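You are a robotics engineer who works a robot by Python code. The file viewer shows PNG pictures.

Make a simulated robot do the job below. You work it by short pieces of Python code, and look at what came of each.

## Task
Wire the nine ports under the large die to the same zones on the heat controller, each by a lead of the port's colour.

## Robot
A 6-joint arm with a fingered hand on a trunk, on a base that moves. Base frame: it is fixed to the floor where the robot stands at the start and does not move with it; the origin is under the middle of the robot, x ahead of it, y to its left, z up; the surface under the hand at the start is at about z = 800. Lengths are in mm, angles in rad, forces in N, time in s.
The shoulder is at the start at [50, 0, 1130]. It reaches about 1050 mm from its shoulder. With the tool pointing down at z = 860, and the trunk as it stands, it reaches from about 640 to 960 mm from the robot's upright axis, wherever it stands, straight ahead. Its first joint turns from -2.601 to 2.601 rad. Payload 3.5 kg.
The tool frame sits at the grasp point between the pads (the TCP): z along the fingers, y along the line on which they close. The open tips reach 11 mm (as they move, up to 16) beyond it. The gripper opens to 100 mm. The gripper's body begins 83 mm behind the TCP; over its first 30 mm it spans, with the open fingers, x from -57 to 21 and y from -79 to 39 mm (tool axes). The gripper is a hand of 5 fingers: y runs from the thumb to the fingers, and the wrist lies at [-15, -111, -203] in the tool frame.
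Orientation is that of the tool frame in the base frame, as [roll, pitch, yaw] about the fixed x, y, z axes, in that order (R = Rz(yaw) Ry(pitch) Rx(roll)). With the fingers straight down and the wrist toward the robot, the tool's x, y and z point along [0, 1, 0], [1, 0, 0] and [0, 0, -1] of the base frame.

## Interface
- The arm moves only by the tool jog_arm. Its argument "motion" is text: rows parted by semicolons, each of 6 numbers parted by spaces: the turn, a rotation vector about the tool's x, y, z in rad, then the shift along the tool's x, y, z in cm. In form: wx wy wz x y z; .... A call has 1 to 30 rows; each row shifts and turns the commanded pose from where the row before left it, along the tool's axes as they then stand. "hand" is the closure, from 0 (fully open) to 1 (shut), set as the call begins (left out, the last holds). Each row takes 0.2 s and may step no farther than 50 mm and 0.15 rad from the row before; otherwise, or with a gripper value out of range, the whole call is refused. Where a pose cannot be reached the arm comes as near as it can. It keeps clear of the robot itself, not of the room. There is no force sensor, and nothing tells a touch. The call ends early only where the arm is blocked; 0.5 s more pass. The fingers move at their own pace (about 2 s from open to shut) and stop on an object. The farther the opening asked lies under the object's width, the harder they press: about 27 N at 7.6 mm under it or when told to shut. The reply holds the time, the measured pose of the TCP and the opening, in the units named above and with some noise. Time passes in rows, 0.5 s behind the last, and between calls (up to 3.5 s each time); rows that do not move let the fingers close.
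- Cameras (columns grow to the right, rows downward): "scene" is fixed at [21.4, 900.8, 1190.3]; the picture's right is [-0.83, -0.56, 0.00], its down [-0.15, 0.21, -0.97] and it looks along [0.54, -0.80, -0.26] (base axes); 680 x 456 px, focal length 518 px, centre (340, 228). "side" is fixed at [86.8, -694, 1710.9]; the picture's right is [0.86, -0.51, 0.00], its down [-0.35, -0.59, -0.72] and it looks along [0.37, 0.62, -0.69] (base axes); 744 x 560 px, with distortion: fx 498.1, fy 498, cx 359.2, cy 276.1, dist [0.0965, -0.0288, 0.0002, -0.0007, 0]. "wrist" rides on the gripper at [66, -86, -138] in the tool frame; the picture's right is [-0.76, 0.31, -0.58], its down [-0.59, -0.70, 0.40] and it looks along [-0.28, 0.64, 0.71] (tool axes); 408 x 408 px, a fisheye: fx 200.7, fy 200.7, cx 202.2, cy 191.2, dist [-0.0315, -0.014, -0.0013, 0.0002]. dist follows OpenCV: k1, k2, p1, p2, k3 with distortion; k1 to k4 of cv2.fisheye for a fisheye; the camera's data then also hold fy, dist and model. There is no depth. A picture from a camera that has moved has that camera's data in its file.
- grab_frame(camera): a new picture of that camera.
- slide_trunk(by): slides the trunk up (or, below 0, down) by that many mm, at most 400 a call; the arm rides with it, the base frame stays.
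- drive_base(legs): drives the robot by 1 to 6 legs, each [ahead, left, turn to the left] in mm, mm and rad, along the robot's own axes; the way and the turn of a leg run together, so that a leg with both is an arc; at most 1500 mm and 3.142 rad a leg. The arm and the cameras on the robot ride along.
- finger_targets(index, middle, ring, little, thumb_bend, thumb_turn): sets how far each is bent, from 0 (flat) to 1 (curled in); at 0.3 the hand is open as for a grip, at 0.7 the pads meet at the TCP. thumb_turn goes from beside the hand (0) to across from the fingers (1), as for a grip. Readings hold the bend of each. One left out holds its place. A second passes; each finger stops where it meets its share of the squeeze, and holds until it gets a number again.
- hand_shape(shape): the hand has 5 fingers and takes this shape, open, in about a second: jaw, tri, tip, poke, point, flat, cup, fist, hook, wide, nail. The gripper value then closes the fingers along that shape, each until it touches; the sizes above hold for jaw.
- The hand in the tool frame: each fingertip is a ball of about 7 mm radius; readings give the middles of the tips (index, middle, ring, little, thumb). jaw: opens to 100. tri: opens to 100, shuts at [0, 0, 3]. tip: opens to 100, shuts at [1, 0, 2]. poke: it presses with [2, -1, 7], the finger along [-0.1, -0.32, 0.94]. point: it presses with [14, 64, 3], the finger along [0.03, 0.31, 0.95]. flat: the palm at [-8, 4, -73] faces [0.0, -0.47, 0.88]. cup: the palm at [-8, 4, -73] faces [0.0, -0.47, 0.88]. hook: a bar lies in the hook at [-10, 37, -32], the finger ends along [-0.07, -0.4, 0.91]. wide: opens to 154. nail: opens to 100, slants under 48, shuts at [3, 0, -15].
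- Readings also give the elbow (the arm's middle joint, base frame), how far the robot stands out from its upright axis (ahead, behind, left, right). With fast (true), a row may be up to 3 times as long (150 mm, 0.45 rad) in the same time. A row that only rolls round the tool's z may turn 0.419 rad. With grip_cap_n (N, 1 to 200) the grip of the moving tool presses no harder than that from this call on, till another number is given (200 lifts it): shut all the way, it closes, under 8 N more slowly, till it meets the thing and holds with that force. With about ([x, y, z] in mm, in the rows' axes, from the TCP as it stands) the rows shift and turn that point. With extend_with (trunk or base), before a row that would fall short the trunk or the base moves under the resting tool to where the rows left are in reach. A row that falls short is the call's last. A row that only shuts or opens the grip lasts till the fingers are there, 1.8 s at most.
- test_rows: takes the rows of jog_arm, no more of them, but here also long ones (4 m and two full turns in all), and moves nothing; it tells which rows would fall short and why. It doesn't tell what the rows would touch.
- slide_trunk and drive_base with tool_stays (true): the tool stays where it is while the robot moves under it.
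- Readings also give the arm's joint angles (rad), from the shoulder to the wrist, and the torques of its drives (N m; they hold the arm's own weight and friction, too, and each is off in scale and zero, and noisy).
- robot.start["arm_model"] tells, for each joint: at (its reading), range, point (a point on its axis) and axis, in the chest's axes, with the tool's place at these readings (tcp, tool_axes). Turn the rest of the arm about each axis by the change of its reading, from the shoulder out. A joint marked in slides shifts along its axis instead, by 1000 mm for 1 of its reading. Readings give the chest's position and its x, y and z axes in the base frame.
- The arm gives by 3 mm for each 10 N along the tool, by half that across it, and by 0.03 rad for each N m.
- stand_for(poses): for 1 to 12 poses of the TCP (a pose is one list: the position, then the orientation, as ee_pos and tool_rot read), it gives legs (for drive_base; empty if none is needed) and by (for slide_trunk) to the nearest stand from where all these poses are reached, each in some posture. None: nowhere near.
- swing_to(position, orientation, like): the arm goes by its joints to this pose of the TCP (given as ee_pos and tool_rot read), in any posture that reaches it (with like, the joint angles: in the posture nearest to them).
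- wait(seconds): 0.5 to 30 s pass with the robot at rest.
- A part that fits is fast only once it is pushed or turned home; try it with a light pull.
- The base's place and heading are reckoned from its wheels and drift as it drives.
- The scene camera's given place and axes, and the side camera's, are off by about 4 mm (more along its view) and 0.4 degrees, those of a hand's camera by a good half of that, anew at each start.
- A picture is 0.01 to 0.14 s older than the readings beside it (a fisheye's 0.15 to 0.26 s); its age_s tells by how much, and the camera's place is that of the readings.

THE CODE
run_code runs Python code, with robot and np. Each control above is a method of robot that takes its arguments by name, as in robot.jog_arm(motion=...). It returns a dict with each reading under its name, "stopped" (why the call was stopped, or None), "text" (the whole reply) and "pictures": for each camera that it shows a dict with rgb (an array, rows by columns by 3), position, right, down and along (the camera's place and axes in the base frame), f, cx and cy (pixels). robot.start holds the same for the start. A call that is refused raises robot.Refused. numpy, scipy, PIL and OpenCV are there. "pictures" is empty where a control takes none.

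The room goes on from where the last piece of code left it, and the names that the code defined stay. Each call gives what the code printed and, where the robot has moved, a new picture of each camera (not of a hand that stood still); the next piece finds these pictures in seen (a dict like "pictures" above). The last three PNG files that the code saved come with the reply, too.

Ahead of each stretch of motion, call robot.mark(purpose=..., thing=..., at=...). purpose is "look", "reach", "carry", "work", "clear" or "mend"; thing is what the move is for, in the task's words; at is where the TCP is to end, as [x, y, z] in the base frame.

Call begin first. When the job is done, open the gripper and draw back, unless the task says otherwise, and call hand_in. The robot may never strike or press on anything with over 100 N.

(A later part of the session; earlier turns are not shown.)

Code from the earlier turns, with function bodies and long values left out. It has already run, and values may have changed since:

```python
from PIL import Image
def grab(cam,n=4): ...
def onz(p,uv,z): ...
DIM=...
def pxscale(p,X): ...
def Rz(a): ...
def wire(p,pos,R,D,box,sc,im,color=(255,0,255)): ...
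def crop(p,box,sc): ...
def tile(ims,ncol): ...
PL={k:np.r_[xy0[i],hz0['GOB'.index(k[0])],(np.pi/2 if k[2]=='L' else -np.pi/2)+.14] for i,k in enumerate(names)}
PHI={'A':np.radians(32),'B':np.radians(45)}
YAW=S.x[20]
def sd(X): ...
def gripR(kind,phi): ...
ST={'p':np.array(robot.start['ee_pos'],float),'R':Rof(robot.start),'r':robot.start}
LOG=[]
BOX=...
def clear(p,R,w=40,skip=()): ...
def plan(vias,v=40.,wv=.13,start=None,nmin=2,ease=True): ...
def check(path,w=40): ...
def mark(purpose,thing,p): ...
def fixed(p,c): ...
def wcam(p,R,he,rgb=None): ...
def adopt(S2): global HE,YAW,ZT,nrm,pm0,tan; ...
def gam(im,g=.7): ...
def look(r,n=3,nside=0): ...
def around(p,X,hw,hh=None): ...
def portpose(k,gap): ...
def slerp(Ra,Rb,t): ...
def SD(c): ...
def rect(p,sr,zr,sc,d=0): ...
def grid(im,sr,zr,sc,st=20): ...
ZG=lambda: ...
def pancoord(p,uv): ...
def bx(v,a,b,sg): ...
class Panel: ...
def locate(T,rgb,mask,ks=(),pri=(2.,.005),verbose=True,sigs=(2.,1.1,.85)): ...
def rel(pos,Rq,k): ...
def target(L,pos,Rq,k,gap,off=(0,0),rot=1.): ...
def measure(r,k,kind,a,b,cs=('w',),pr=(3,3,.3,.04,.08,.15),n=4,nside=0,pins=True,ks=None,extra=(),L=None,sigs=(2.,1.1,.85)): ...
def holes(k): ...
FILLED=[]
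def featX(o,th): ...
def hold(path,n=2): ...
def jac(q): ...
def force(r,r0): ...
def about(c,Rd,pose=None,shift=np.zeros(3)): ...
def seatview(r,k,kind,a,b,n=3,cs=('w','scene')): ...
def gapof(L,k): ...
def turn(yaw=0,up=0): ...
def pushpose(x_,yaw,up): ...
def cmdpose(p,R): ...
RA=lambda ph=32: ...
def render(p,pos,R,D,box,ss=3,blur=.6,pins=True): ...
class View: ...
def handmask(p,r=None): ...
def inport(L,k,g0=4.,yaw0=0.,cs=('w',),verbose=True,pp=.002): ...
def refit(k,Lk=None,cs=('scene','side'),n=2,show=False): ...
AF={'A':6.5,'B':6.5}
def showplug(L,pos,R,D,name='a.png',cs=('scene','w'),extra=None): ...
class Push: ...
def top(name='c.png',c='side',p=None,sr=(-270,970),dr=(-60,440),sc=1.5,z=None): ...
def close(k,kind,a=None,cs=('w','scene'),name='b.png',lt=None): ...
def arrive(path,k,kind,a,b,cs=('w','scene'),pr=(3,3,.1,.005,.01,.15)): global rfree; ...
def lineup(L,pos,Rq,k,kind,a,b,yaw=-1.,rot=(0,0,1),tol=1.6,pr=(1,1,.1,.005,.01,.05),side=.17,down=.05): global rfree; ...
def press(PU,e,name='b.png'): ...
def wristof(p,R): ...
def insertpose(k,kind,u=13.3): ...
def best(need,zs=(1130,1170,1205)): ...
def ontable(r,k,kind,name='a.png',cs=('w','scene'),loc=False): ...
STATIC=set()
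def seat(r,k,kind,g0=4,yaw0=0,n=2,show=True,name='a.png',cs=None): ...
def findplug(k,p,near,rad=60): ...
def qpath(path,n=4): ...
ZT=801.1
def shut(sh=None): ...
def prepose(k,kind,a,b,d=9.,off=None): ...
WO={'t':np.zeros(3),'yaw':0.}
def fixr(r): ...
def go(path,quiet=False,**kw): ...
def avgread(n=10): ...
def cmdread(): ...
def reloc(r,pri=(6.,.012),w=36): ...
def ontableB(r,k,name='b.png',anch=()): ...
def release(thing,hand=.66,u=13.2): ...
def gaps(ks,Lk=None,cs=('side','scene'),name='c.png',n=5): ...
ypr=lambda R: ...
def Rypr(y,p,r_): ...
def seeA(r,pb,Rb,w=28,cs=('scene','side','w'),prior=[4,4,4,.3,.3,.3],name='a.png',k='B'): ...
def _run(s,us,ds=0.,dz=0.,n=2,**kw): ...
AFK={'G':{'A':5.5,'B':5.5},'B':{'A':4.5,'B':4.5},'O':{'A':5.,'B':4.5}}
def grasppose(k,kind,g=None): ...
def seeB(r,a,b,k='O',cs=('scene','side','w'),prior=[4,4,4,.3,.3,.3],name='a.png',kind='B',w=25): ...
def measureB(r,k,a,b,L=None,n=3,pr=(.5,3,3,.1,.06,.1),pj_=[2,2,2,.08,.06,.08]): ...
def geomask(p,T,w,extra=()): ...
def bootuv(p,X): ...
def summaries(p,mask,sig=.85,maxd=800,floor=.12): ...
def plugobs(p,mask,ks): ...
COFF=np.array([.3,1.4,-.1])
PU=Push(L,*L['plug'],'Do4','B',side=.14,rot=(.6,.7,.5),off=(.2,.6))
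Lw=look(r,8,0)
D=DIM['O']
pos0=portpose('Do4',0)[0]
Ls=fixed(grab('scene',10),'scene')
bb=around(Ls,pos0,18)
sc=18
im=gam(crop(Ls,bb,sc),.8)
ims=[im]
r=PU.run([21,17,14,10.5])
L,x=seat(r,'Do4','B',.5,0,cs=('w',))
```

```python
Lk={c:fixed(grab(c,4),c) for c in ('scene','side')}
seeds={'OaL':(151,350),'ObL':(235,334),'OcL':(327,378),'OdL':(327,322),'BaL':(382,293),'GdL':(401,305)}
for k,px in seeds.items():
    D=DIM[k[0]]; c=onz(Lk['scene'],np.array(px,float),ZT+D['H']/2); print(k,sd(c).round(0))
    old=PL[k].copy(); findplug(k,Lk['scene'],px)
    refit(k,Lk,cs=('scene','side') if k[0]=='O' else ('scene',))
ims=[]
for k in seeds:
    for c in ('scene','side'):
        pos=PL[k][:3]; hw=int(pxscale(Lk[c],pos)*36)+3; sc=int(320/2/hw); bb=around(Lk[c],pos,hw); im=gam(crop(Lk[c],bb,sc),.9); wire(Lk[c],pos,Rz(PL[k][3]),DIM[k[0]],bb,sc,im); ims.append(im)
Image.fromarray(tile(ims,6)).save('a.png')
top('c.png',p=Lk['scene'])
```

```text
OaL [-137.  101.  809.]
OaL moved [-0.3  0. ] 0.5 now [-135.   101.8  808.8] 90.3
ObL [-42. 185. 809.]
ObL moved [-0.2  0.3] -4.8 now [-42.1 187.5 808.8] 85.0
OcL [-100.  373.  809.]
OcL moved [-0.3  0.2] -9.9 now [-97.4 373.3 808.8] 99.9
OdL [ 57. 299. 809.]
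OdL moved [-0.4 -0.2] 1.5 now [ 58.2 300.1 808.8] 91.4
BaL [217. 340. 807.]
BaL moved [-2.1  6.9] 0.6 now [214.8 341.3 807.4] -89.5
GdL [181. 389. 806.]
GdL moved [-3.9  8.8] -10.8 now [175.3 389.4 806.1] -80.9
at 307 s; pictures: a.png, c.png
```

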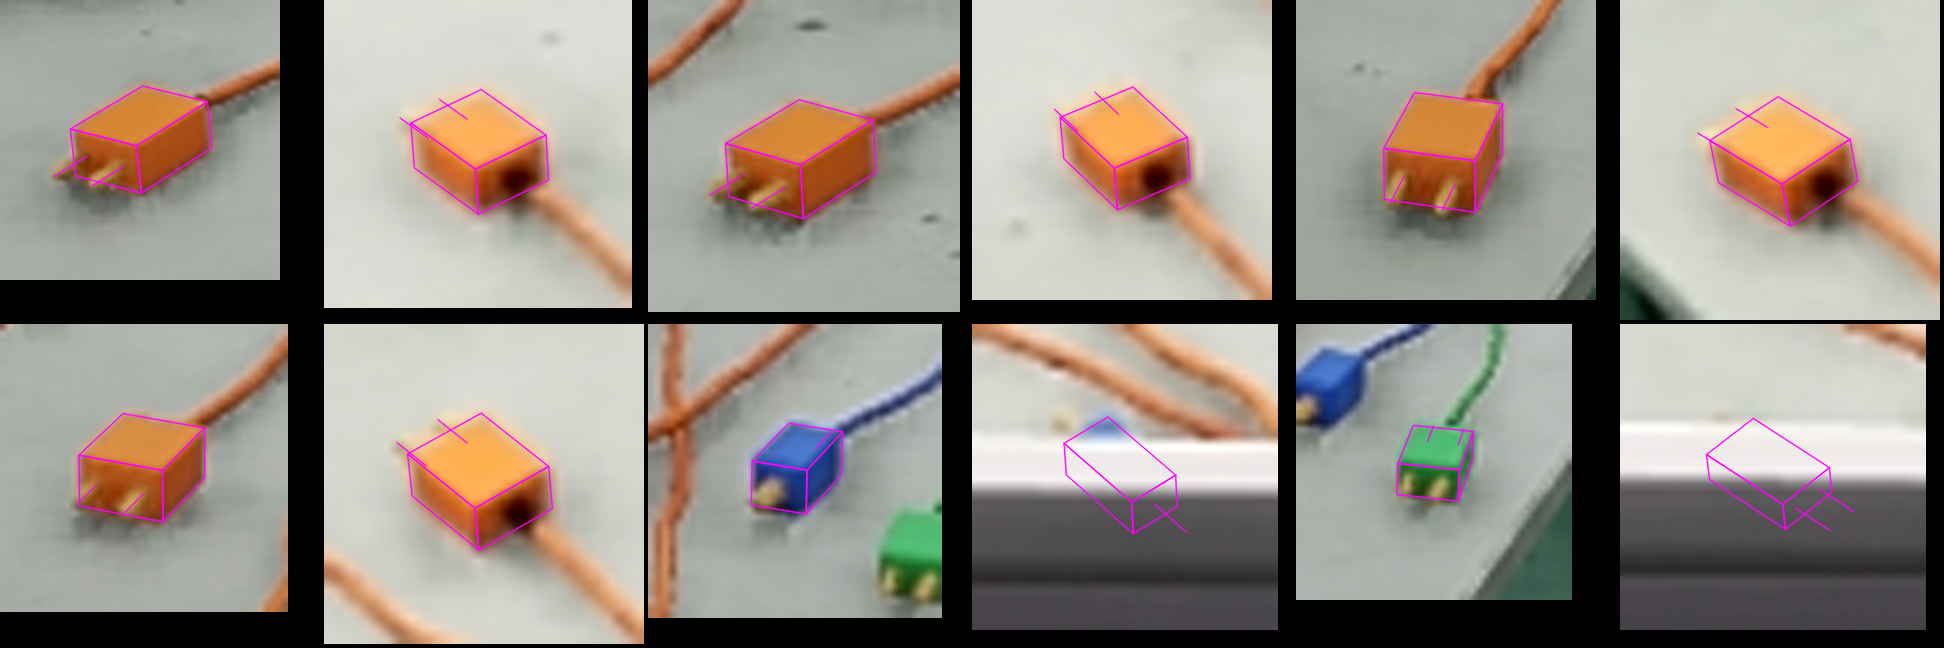

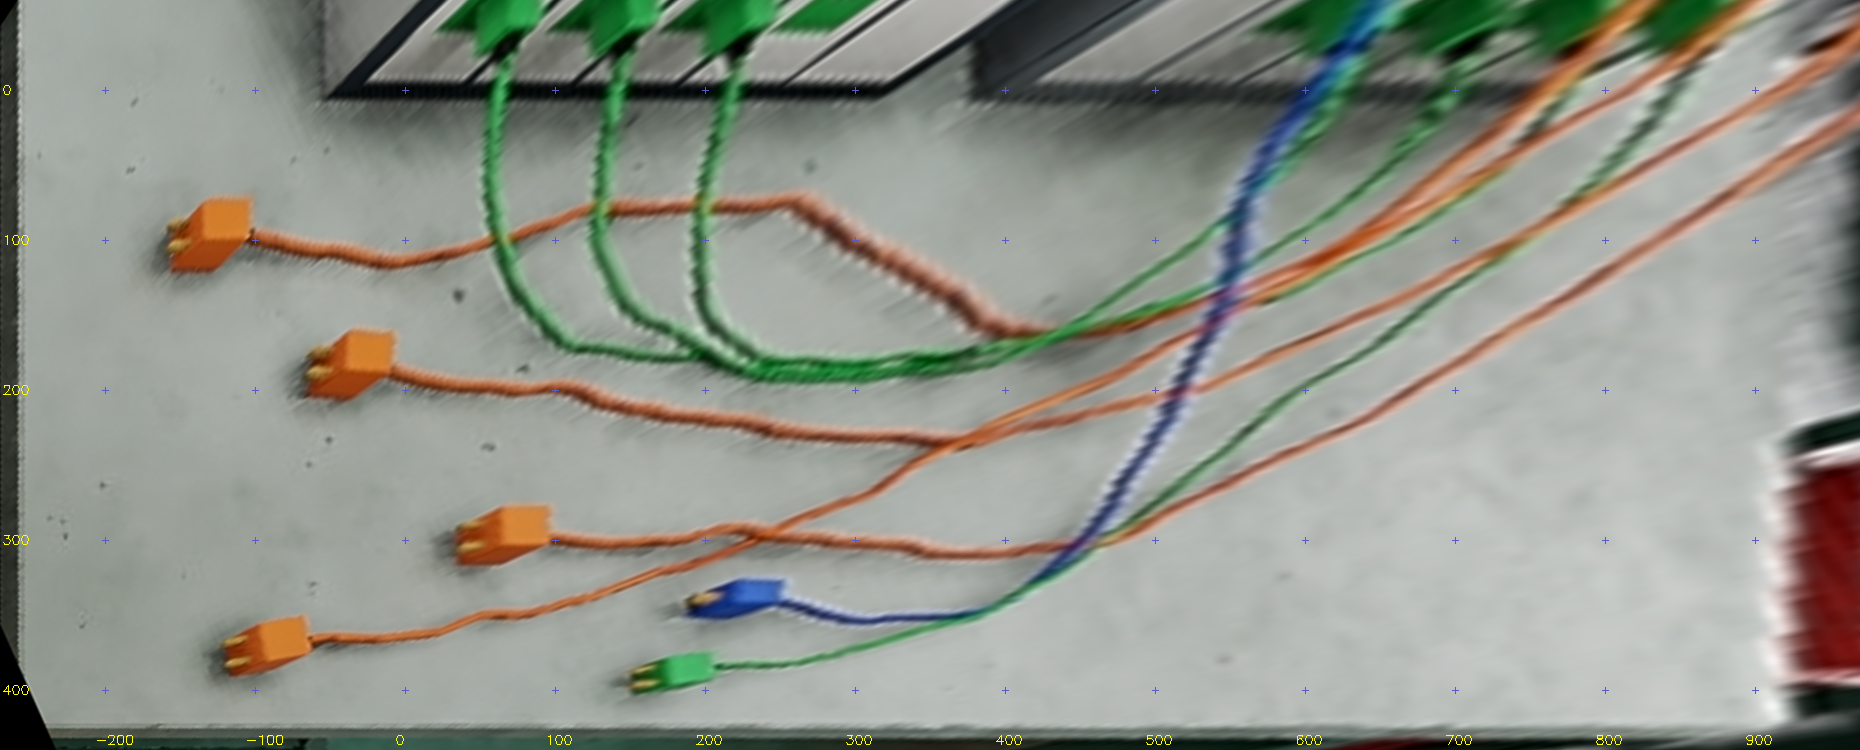

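```python
for k in ('BaL','GdL'):
    PL[k][3]=(PL[k][3]+np.pi+np.pi)%(2*np.pi)-np.pi; refit(k,Lk,cs=('scene',))
need=[grasppose(k,'A') for k in seeds]+[insertpose(k,'A',u) for k in ('Cg4','Cb0','Co1','Co2','Co3','Co4') for u in (-25,24)]
best(need)
for k,t_ in zip(list(seeds)+[k for k in ('Cg4','Cb0','Co1','Co2','Co3','Co4') for u in (0,1)],need): print(k,wristof(*t_).round(0),t_[0].round(0))
print('now',wristof(ST['p'],ST['R']).round(0),ST['r']['robot x, y, heading'],ST['r']['chest position'])
print(ST['r']['text'])
```

```text
BaL moved [-0.1  1.5] -2.9 now [213.3 341.1 807.4] 87.6
GdL moved [ 0.1 -0.1] -2.5 now [175.4 389.3 806.1] 96.6
(np.float64(6.1), -190, 170, 1130)
(np.float64(11.1), -170, 140, 1170)
(np.float64(15.7), -160, 150, 1205)
OaL [556. 329. 973.] [642. 473. 813.]
ObL [475. 231. 973.] [574. 367. 813.]
OcL [321. 233. 973.] [382. 389. 813.]
OdL [398. 103. 973.] [481. 248. 813.]
BaL [375. -51. 972.] [468.  89. 812.]
GdL [344. -36. 971.] [414. 117. 811.]
Cg4 [ 600.  233. 1006.] [743. 146. 846.]
Cg4 [ 648.  242. 1006.] [792. 155. 846.]
Cb0 [ 612.  164. 1034.] [755.  77. 874.]
Cb0 [ 660.  173. 1034.] [804.  86. 874.]
Co1 [ 563.  440. 1064.] [706. 353. 904.]
Co1 [ 611.  449. 1064.] [755. 361. 904.]
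Co2 [ 575.  371. 1064.] [719. 284. 904.]
Co2 [ 623.  380. 1064.] [767. 293. 904.]
Co3 [ 587.  302. 1064.] [731. 215. 904.]
Co3 [ 636.  311. 1064.] [779. 224. 904.]
Co4 [ 600.  233. 1064.] [743. 146. 904.]
Co4 [ 648.  242. 1064.] [792. 155. 904.]
now [ 773. -483. 1065.] [12.9, -197.7, -0.005] [13.0, -200.5, 1207.0]
time_s: 307.4
ee_pos: [872.2, -348.4, 904.5]
tool_rot: [3.099, 0.701, -2.991]
width: 19.9
shape: tip
bend: [0.63, 1.0, 1.0, 1.0, 0.59, 1.0]
fingertips: [[1.1, 14.6, 2.7], [-8.2, -15.4, -49.2], [-22.8, -18.5, -54.8], [-31.7, -17.4, -61.6], [-0.4, -18.4, 1.9]]
joint angles: [0.38, 1.388, 0.0, 0.3, 0.96, -1.353, -2.566]
joint torques: [2.17, 17.67, 1.08, -5.23, 0.27, -0.5, 0.41]
elbow: [684.4, -448.0, 1086.3]
joints allow a turn about the tool's z of: [4.014, -0.698]
trunk travel left (down, up): [-702.0, 8.0]
robot x, y, heading: [12.9, -197.7, -0.005]
stands out: [877.0, 341.0, 310.0, 347.0]
chest position: [13.0, -200.5, 1207.0]
chest axes: [[1.0, 0.0016, 0.0002], [-0.0016, 1.0, -0.0004], [-0.0002, 0.0004, 1.0]]
at 307 s; pictures: none, as the robot has not moved
```

```python
Wc_=np.array([wristof(*t_) for t_ in need])
for b_ in [(-160,140),(-160,147),(-160,150),(-165,150),(-155,150),(-160,160)]:
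    d=np.linalg.norm(Wc_-[b_[0]+51,b_[1]-2,1205],axis=1); print(b_,d.min().round(0),d.max().round(0))
u=13.6; st=PU.at(u); c0=sd(st[0]); gp,gR=grasppose('GdL','A')
pa=plan([(SD(c0+[2,12,16]),st[1]),(SD(c0+[2,35,40]),st[1])],start=st)
pb=plan([(SD([700,135,965]),slerp(st[1],gR,.3))],start=pa[-1])
pall=plan([(SD(c0+[2,22,22]),st[1]),(SD([705,135,965]),slerp(st[1],gR,.3))],start=st)
print(c0,[sd(p).round(0) for p,_ in pall])
print([clear(*t_,w=45) for t_ in pall[:3]])
```

```text
(-160, 140) 498.0 797.0
(-160, 147) 497.0 794.0
(-160, 150) 496.0 793.0
(-165, 150) 500.0 797.0
(-155, 150) 492.0 788.0
(-160, 160) 494.0 789.0
[718.738  18.198 903.702] [array([720.,  30., 916.]), array([720.,  57., 936.]), array([719.,  85., 951.]), array([716., 103., 958.]), array([713., 116., 962.]), array([709., 126., 964.]), array([706., 133., 965.]), array([705., 135., 965.])]
[{'ctl': (349.2, 5), 'diebox': (20.6, 9), 'die': (71.0, 10), 'cond': (31.0, 10), 'table': (105.8, 0)}, {'ctl': (353.7, 5), 'diebox': (49.4, 0), 'die': (97.9, 10), 'cond': (57.9, 10), 'table': (125.1, 0)}, {'ctl': (357.4, 5), 'diebox': (75.5, 4), 'die': (121.0, 10), 'cond': (81.0, 10), 'table': (138.5, 0)}]
at 307 s; pictures: none, as the robot has not moved
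```

```python
FILLED.append('Do4'); mark('clear','orange plug in die zone 4 port',pall[-1][0])
r=go([PU.at(u-.4),PU.at(u),PU.at(u),PU.at(u)]+pall[:2],hand=.59,quiet=True)
mark('reach','green lead, controller end',gp)
r=go(plan([pall[-1]],ease=False),hand=.75,quiet=True)
r=robot.drive_base(legs=[[-174.5,344,0]]); print(r['text'])
po,Ro,Te,T=reloc(r)
print(sd(po+WO['t']))
```

```text
time_s: 313.2
ee_pos: [586.4, -8.6, 967.0]
tool_rot: [2.896, 0.322, 2.827]
width: 27.2
shape: tip
bend: [0.59, 0.91, 0.94, 0.96, 0.6, 1.0]
fingertips: [[-0.2, 18.8, 3.5], [-9.4, -12.0, -31.7], [-24.2, -15.8, -41.8], [-33.6, -15.9, -48.9], [-0.1, -20.9, 2.9]]
joint angles: [0.449, 1.461, 0.0, 0.197, 0.939, -1.405, -1.991]
joint torques: [-0.54, 17.9, 0.91, -2.49, 1.21, -0.33, 0.28]
elbow: [411.5, -99.8, 1143.5]
trunk travel left (down, up): [-702.0, 8.0]
robot x, y, heading: [-157.0, 143.8, -0.001]
stands out: [784.0, 343.0, 310.0, 355.0]
chest position: [-156.4, 142.8, 1206.5]
chest axes: [[1.0, 0.0041, 0.0003], [-0.0041, 1.0, 0.0003], [-0.0003, -0.0003, 1.0]]
locate sdz [2.508 1.806 1.107] rot [ 0.023  0.387 -0.002] sig [0.499 0.399 1.085] 28 obs; rms 0.71
locate sdz [-0.025 -0.097  0.338] rot [-0.011  0.081 -0.002] sig [0.498 0.401 1.073] 31 obs; rms 1.18
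world - cmd [-1.25 -2.75  1.45] [ 0.01  0.47 -0.  ]
[335.519 239.586 966.15 ]
at 313 s; pictures: scene, wrist, side
```

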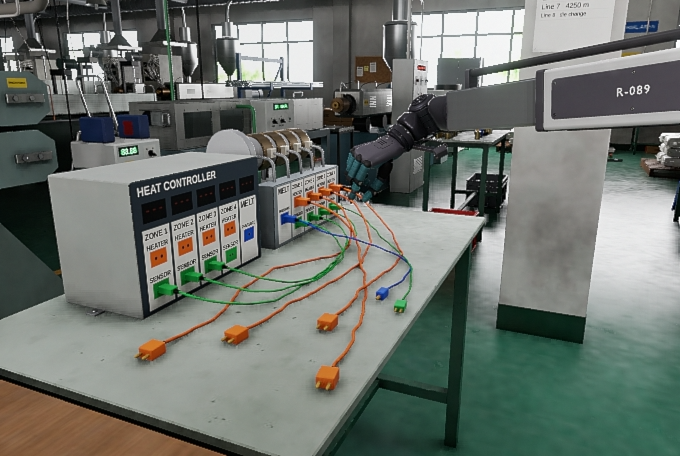

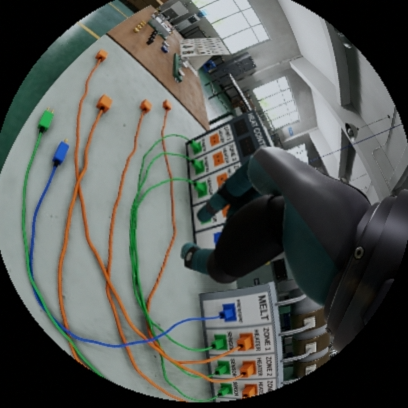

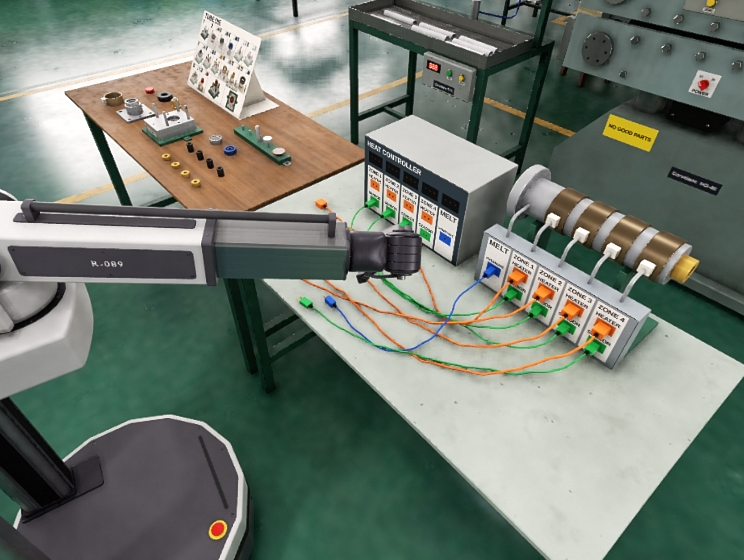

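```python
WO['t']=WO['t']+np.array([-1.0,-2.4,0]); ST['p'],ST['R']=po+WO['t'],Ro; ST['r']=fixr(r)
Lk=gaps(['Db0','Dg1','Dg2','Dg3','Dg4','Do1','Do2','Do3','Do4'],cs=('side',))
Lk['scene']=fixed(grab('scene',4),'scene')
refit('BaL',Lk,show='a.png'); refit('GdL',Lk,show='b.png')
gp,gR=grasppose('GdL','A')
path=plan([(SD([205,365,868]),slerp(ST['R'],gR,.85)),(gp+[0,0,26],gR),(gp,gR)])
check(path,w=36); print(qpath(path)); print([sd(p).round(0) for p,_ in path])
```

```text
Db0 gap 1.39 yaw 1.7 pitch -0.0 ds -0.17 rms 0.55
Dg1 gap 1.94 yaw -0.5 pitch 0.0 ds -0.08 rms 0.48
Dg2 gap 1.98 yaw 0.8 pitch 0.0 ds -0.11 rms 0.55
Dg3 gap 1.83 yaw 0.2 pitch -0.0 ds -0.03 rms 1.14
Dg4 gap 2.45 yaw -3.1 pitch -0.0 ds 2.47 rms 2.24
Do1 gap 1.14 yaw 0.7 pitch -0.0 ds -0.02 rms 0.68
Do2 gap 1.36 yaw 0.7 pitch -0.0 ds -0.08 rms 0.71
Do3 gap 1.28 yaw 0.8 pitch 0.0 ds -0.21 rms 0.7
Do4 gap 1.33 yaw 0.6 pitch 0.0 ds -0.16 rms 0.74
BaL moved [ 0.2 -0.9] -0.0 now [214.3 341.1 807.4] 87.6
GdL moved [ 0.4 -1. ] -0.1 now [176.4 389.2 806.1] 96.5
13 rows; clearance {'table': (1.3, 0, 12)} every row is in reach
[[ 0.44  1.46  0.19  0.94 -1.4  -1.93]
 [ 0.42  1.39  0.13  0.93 -1.3  -1.49]
 [ 0.39  1.26  0.07  0.92 -1.19 -1.08]
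 [ 0.38  1.12  0.06  0.96 -1.09 -0.92]
 [ 0.38  1.12  0.06  0.96 -1.09 -0.92]]
[array([330., 247., 964.]), array([316., 261., 958.]), array([301., 274., 951.]), array([286., 287., 941.]), array([272., 301., 930.]), array([257., 315., 918.]), array([243., 329., 905.]), array([228., 343., 891.]), array([214., 357., 877.]), array([199., 371., 863.]), array([185., 385., 847.]), array([182., 388., 822.]), array([182., 388., 811.])]
at 313 s; pictures: scene, wrist, side, c.png, a.png, b.png
```

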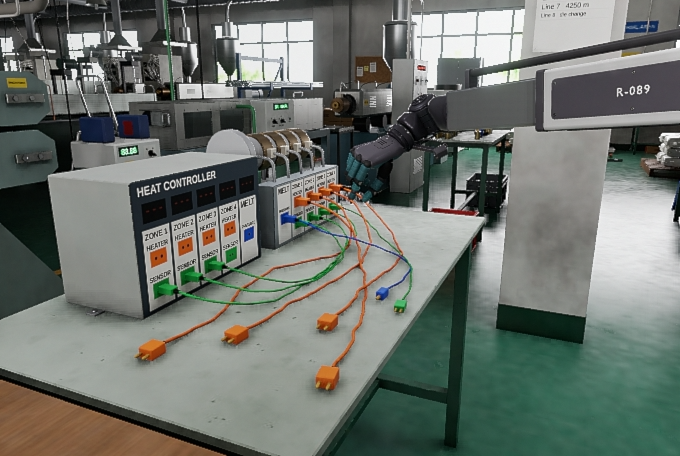

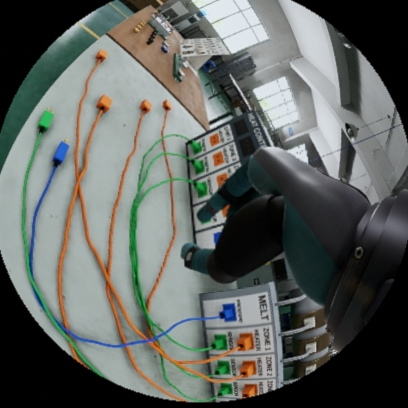

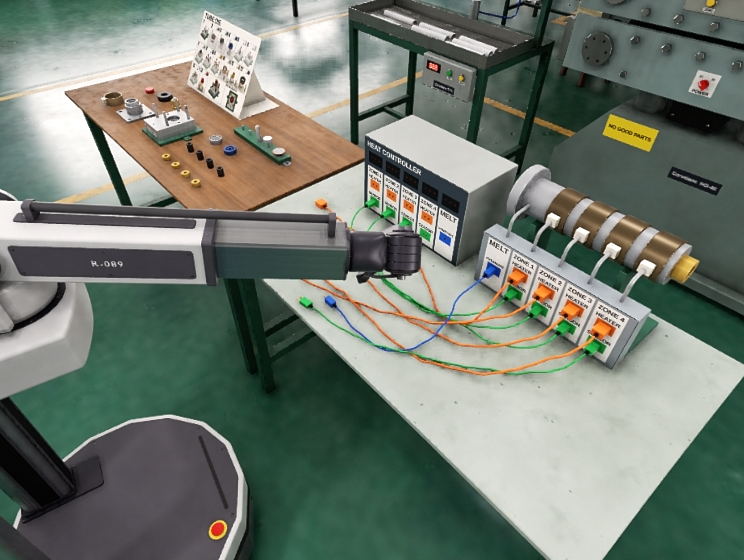

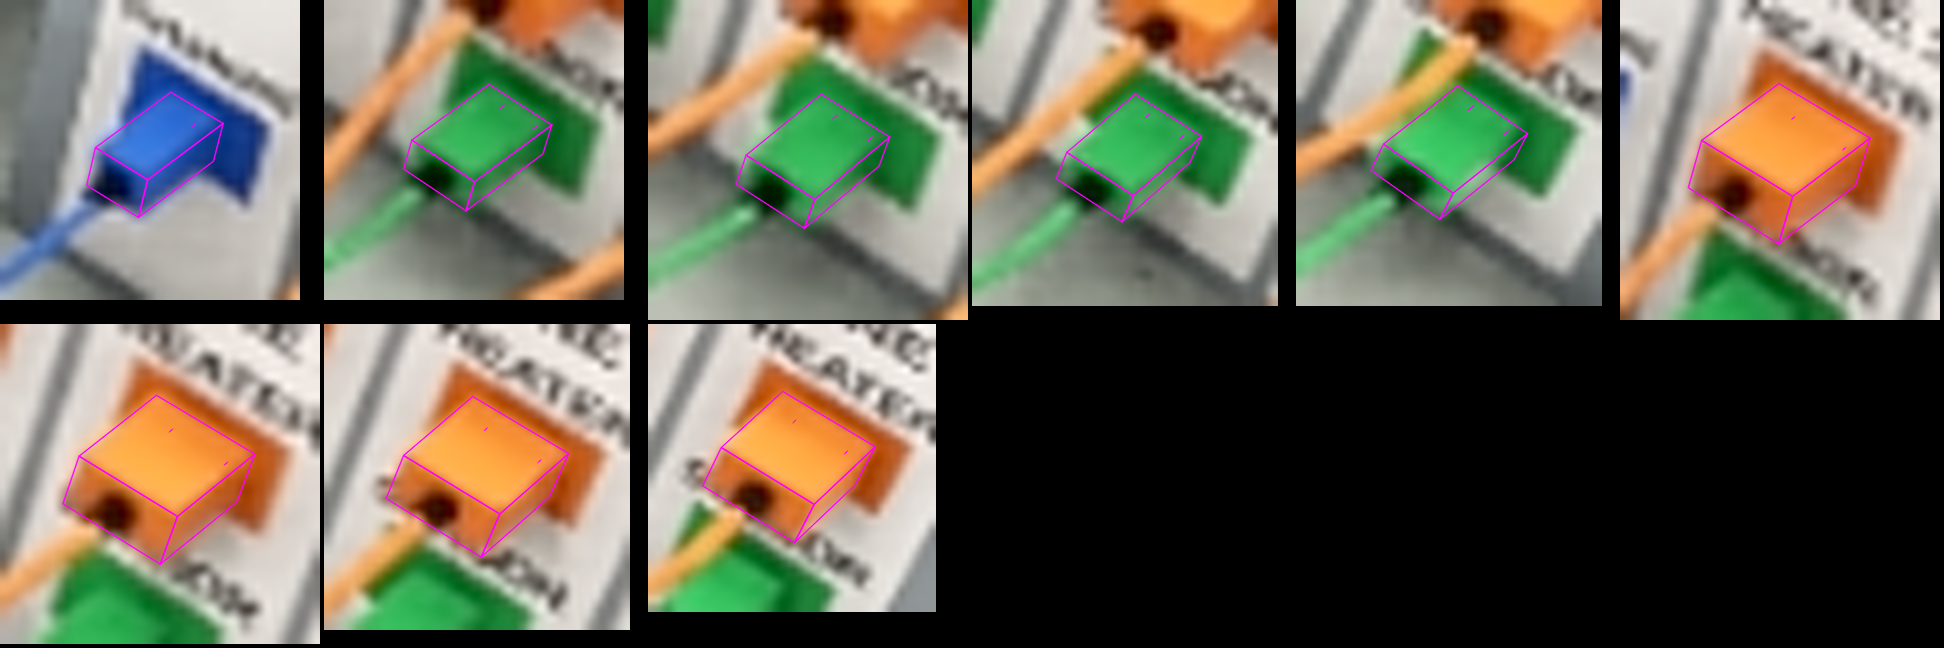

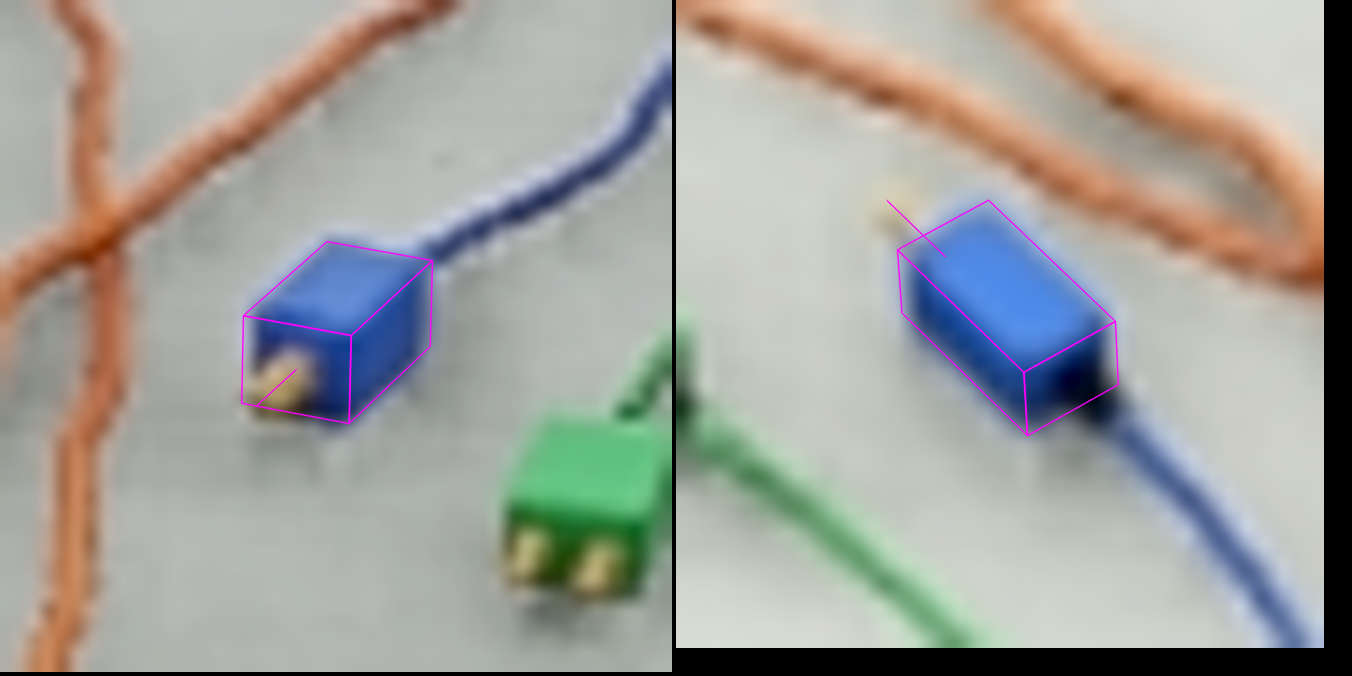

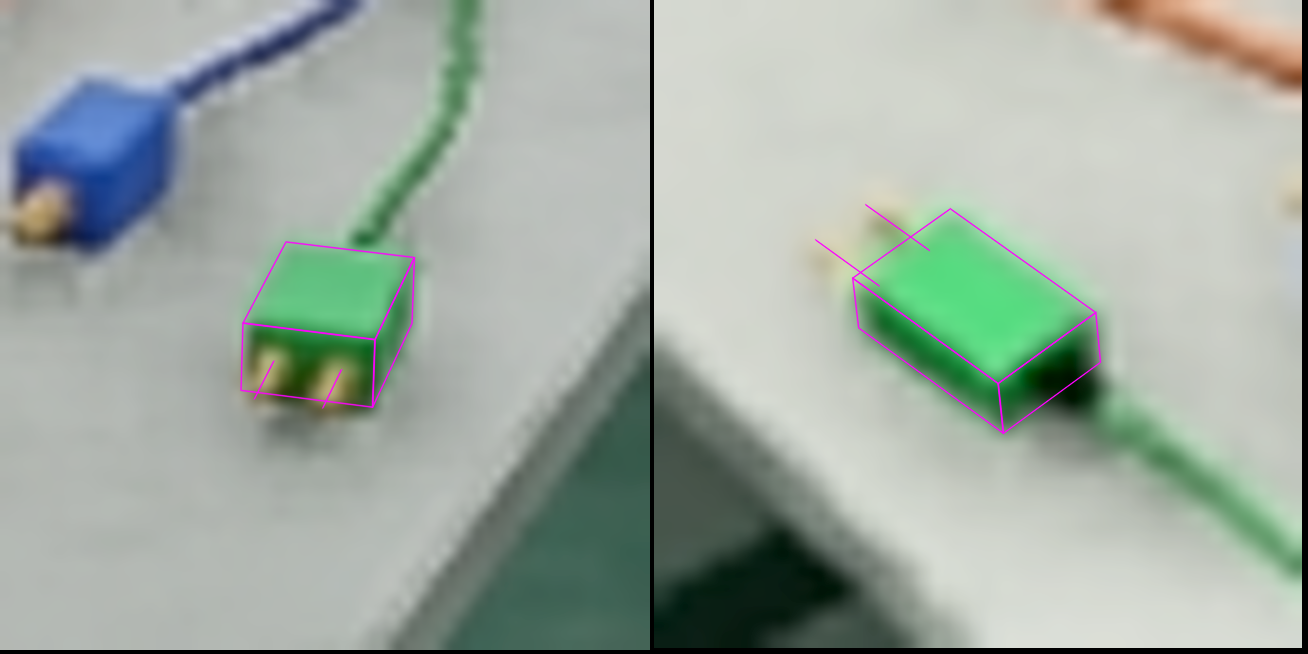

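```python
gp=gp-COFF
path=plan([(SD([205,365,868]),slerp(ST['R'],gR,.85)),(gp+[0,0,26],gR),(gp+[0,0,9],gR)])+[(gp+[0,0,3],gR),(gp,gR)]
mark('reach','green lead, controller end',gp)
r=go(hold(path),hand=.66)
L,a,b=ontable(r,'GdL','A',loc=True)
```

```text
t 316.7 stopped None ee [np.float64(413.7), np.float64(115.1), np.float64(812.1)] w 35.9 q [0.38, 1.121, 0.0, 0.059, 0.956, -1.087, -0.922] chest [-158.1, 143.5, 1206.1]
  tips [[-0.2, 24.7, 4.9], [-9.4, -12.0, -31.7], [-24.2, -15.8, -41.8], [-33.6, -15.9, -48.9], [0.7, -24.7, 2.4]] bend [0.56, 0.91, 0.94, 0.96, 0.57, 1.0] tau [-0.68, 12.17, 0.85, -10.03, 0.68, -0.28, 0.2]
  meas-cmd [-0.8  0.4  0.9] rot deg [0.02 0.04 0.1 ]
locate sdz [0.559 0.495 0.82 ] rot [ 0.004  0.059 -0.026] sig [0.303 0.541 0.863] 32 obs; rms 0.7
true-cmd [-0.3  0.6  1.2]
plug in grip frame [ 5.3 -1.3 -6.3] [-0.1  0.   0.8] | free depth [ 5.3 -1.3 -6.3] | vs known [-0.8 -0.8] 0.8
at 317 s; pictures: scene, wrist, side, a.png
```

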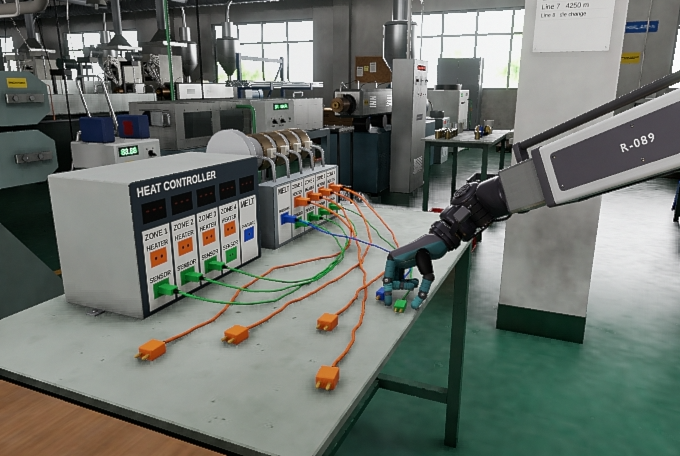

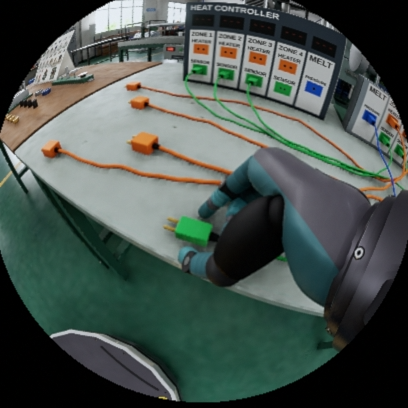

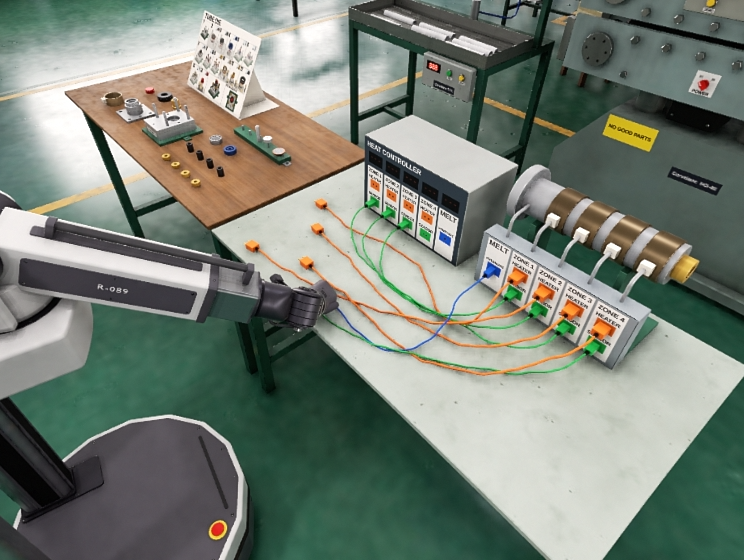

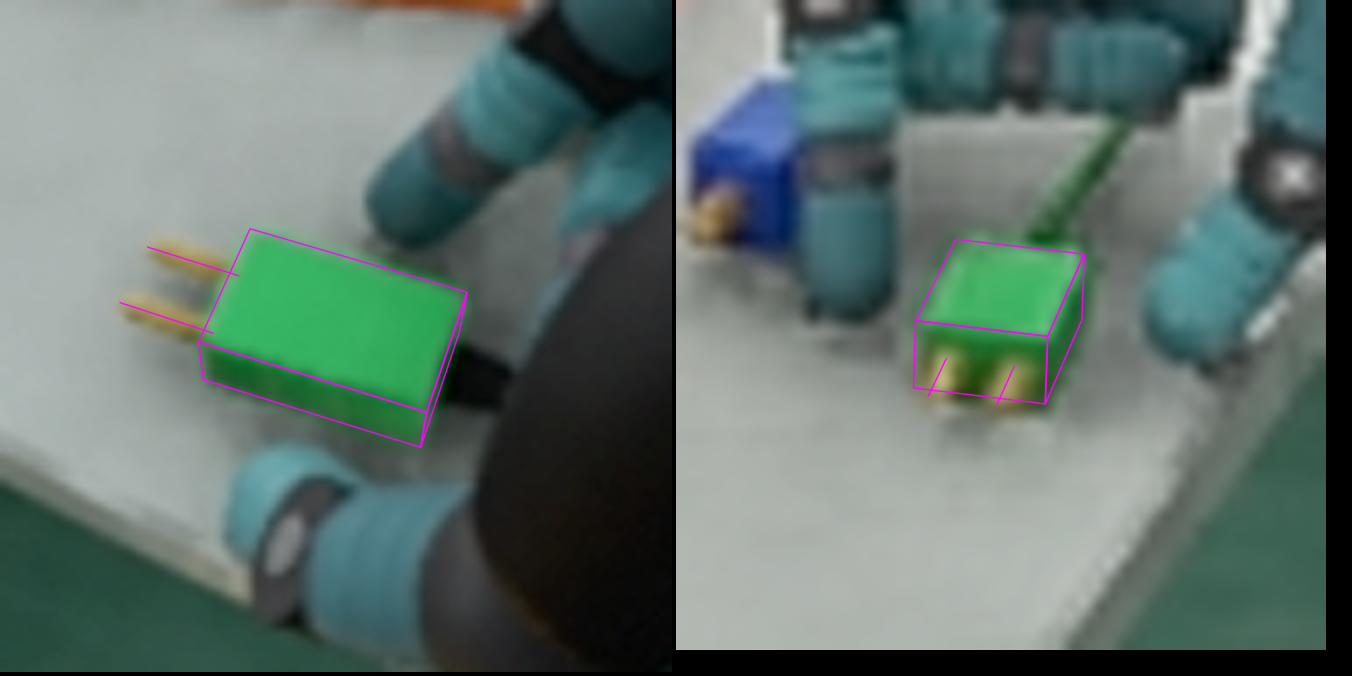

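```python
G=ST['R']@gripR('A',PHI['A']).T
r=shut(G[:,1]*(-1.2))
L,a,b=ontable(r,'GdL','A',loc=True)
```

```text
closed w 21.4 [-0.7, 19.5, 5.0] [2.2, -14.9, 3.8]
locate sdz [0.614 1.456 0.283] rot [-0.048  0.052  0.017] sig [0.299 0.533 0.848] 32 obs; rms 0.57
true-cmd [-0.   0.6  0.8]
plug in grip frame [ 5.1 -0.9 -5.9] [-0.1 -0.   1.9] | free depth [ 5.1 -0.9 -5.9] | vs known [-1.1 -1.8] 1.9
at 318 s; pictures: scene, wrist, side, a.png
```

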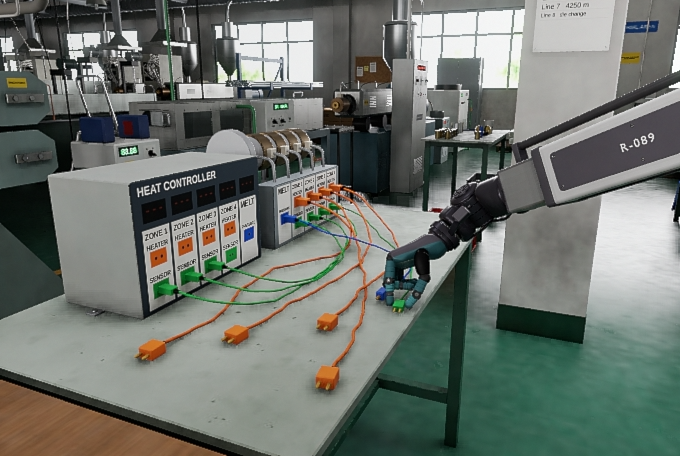

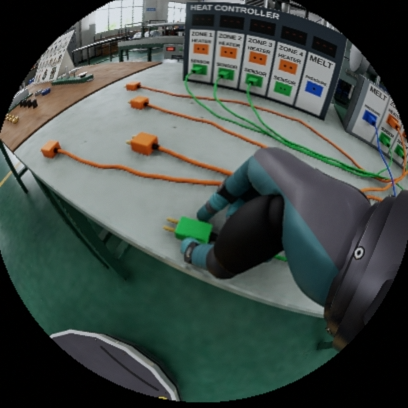

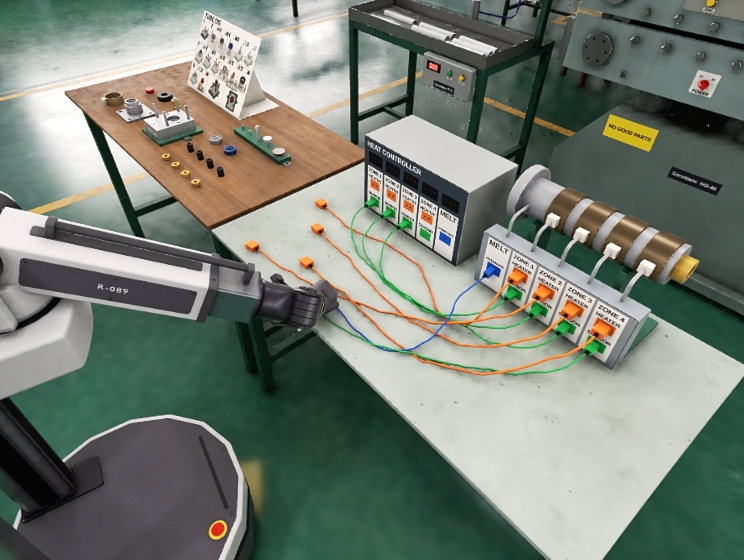

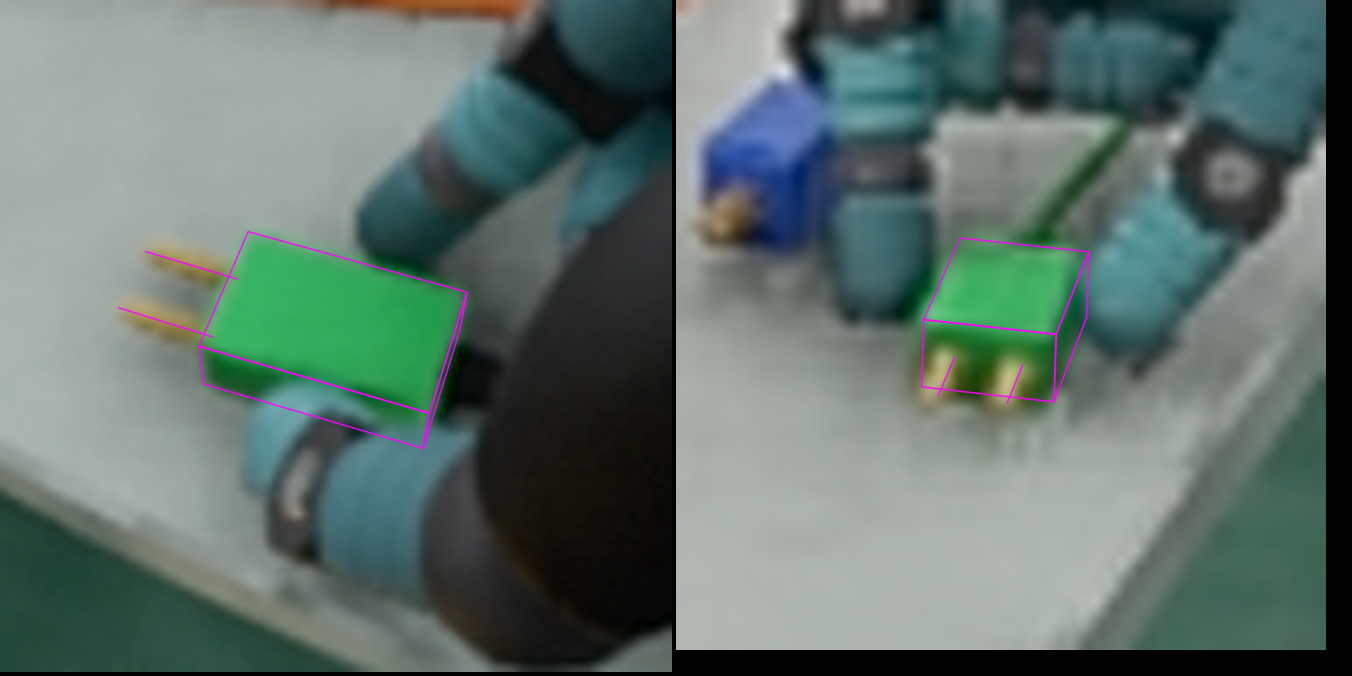

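```python
g=robot.grab_frame(camera='wrist'); print(g['text'][:600])
print(robot.test_rows(motion='0 0 0 0 0 0')['text'])
for i,(p,R,rr) in enumerate(LOG):
    if i>0 and sd(p)[2]<816: print(i,round(rr['time_s']),sd(p).round(0),'w',rr['width'],rr['fingertips'][0],rr['fingertips'][4],rr['bend'][0],rr['bend'][4],round(rr['ee_pos'][2]-p[2],1))
```

```text
taken
every row is in reach
fingertips at the last pose, as now bent (base frame): [[432.0, 125.0, 808.0], [411.0, 90.0, 833.0], [413.0, 72.0, 832.0], [416.0, 60.0, 833.0], [401.0, 117.0, 810.0]]
1 17 [-169.   51.  811.] w 28.8 [0.1, 24.9, 4.1] [0.1, -26.2, 3.0] 0.53 0.57 2.6
2 19 [-169.   51.  811.] w 9.7 [0.8, 11.5, 2.9] [0.2, -15.0, 2.8] 0.66 0.64 2.1
25 50 [-178.  155.  811.] w 34.7 [0.3, 24.6, 4.3] [1.0, -24.0, 2.7] 0.56 0.57 0.8
26 52 [-178.  155.  811.] w 20.0 [1.2, 15.0, 2.7] [1.8, -12.6, 2.2] 0.64 0.65 1.2
33 65 [-197.  224.  811.] w 34.3 [0.6, 23.8, 3.7] [1.1, -24.2, 2.6] 0.55 0.56 1.4
34 66 [-195.  225.  811.] w 19.1 [0.3, 17.3, 3.7] [1.9, -15.9, 1.8] 0.6 0.63 0.1
41 81 [529.  51. 810.] w 29.6 [-0.5, 23.2, 4.7] [-0.4, -24.4, 2.2] 0.55 0.56 2.3
42 84 [529.  51. 810.] w 15.3 [0.8, 13.5, 2.2] [0.3, -14.2, 1.9] 0.65 0.64 2.5
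50 98 [566. 153. 811.] w 36.5 [-0.6, 23.0, 3.8] [-1.0, -23.8, 3.2] 0.56 0.56 -0.2
51 101 [566. 153. 811.] w 13.7 [2.2, 15.2, 3.2] [-2.6, -12.2, 1.8] 0.64 0.65 0.9
59 120 [503. 231. 811.] w 35.5 [0.3, 24.3, 3.2] [-0.6, -25.3, 3.2] 0.55 0.56 1.0
60 122 [503. 231. 811.] w 17.7 [0.6, 16.1, 2.7] [0.8, -12.2, 1.6] 0.62 0.65 1.1
67 136 [756. 342. 811.] w 33.3 [0.0, 23.4, 4.1] [-0.6, -24.4, 3.1] 0.56 0.57 -0.7
68 139 [756. 342. 811.] w 13.6 [1.1, 15.3, 2.5] [-2.4, -10.8, 2.2] 0.64 0.68 -1.2
81 194 [692.  99. 813.] w 36.2 [0.2, 27.1, 3.7] [-0.6, -28.6, 2.8] 0.52 0.53 0.3
82 196 [692.  99. 813.] w 19.5 [3.4, 14.4, 2.8] [0.4, -19.8, 2.7] 0.63 0.6 0.7
94 213 [674. 252. 813.] w 41.2 [0.0, 28.2, 3.4] [0.0, -29.1, 3.3] 0.52 0.54 0.7
95 215 [674. 252. 813.] w 15.6 [1.3, 14.6, 3.5] [0.3, -18.3, 2.9] 0.63 0.61 0.8
102 229 [818. 211. 813.] w 40.9 [-0.5, 28.4, 3.9] [-0.2, -29.2, 2.3] 0.52 0.54 -1.1
103 231 [818. 211. 813.] w 18.1 [0.9, 15.2, 2.7] [0.4, -18.0, 1.2] 0.62 0.61 -1.0
111 245 [878. 395. 811.] w 31.1 [0.2, 24.1, 3.9] [-0.7, -25.7, 3.0] 0.54 0.56 -0.2
112 251 [878. 395. 811.] w 23.2 [2.4, 12.5, 3.0] [0.6, -23.9, 1.8] 0.66 0.56 -0.3
113 253 [878. 395. 813.] w 28.9 [-0.4, 22.4, 3.9] [0.0, -26.0, 2.8] 0.55 0.58 -0.3
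114 256 [878. 395. 813.] w 22.8 [0.9, 15.3, 2.9] [-0.2, -21.7, 2.6] 0.62 0.58 0.1
115 259 [878. 399. 812.] w 30.4 [1.6, 14.7, 3.2] [-0.2, -21.7, 2.6] 0.65 0.58 -0.2
116 263 [878. 379. 812.] w 27.5 [2.2, 10.5, 2.9] [-0.1, -24.1, 2.5] 0.68 0.58 -0.7
117 264 [878. 383. 812.] w 41.0 [0.1, 28.3, 3.8] [-0.4, -29.5, 2.6] 0.52 0.52 -0.8
118 266 [878. 383. 812.] w 20.1 [0.0, 16.8, 3.3] [-0.3, -9.7, 0.7] 0.62 0.65 -0.9
119 268 [877. 379. 811.] w 38.9 [-0.8, 25.8, 3.6] [-0.8, -29.1, 3.6] 0.53 0.55 0.1
120 270 [877. 379. 811.] w 20.3 [0.5, 14.0, 2.7] [-1.7, -15.3, 2.0] 0.65 0.65 -0.4
127 285 [879. 300. 814.] w 34.3 [0.3, 26.7, 3.6] [-0.3, -28.3, 3.5] 0.51 0.53 -0.7
128 299 [879. 300. 814.] w 20.3 [0.6, 14.4, 2.4] [0.3, -18.9, 1.8] 0.65 0.59 -0.6
136 317 [183. 389. 811.] w 35.9 [-0.2, 24.7, 4.9] [0.7, -24.7, 2.4] 0.56 0.57 0.9
137 318 [183. 388. 811.] w 21.4 [-0.7, 19.5, 5.0] [2.2, -14.9, 3.8] 0.59 0.63 1.2
at 318 s; pictures: scene, wrist, side
```

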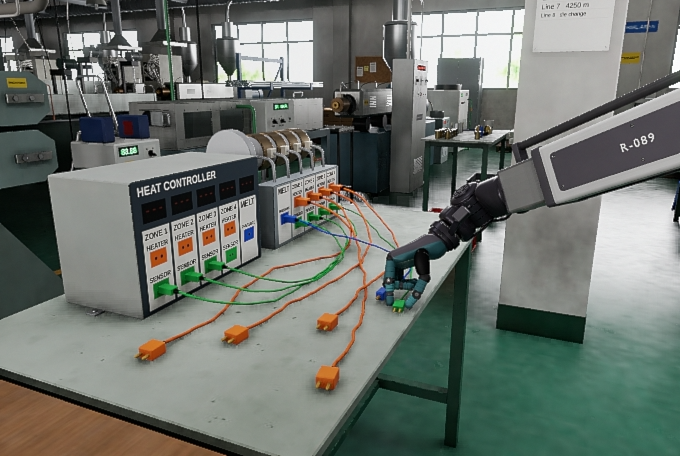

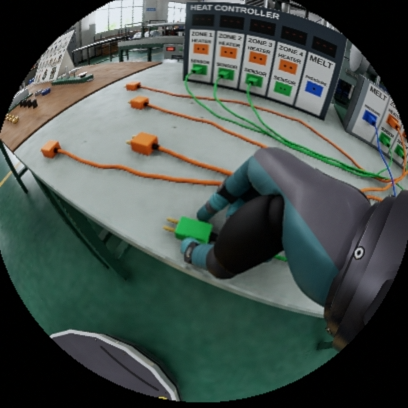

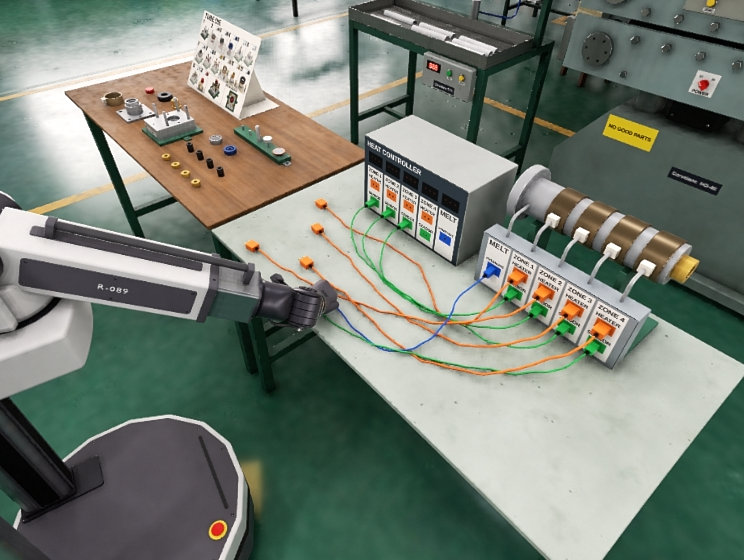

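```python
r=go([(ST['p'],ST['R'])],quiet=True); print(r['time_s'],r['fingertips'][0],r['fingertips'][4],r['bend'])
L,a,b=ontable(r,'GdL','A',loc=True)
```

```text
318.6 [0.1, 16.6, 2.6] [0.9, -12.6, 2.5] [0.62, 0.95, 0.96, 0.99, 0.66, 1.0]
locate sdz [0.663 1.498 0.316] rot [-0.063  0.041  0.031] sig [0.297 0.533 0.848] 32 obs; rms 0.55
true-cmd [0.1 0.7 0.7]
plug in grip frame [ 4.7 -2.6 -5.8] [-0.  -0.   0.9] | free depth [ 4.7 -2.6 -5.8] | vs known [-1.5 -3.7] 0.9
at 319 s; pictures: scene, wrist, side, a.png
```

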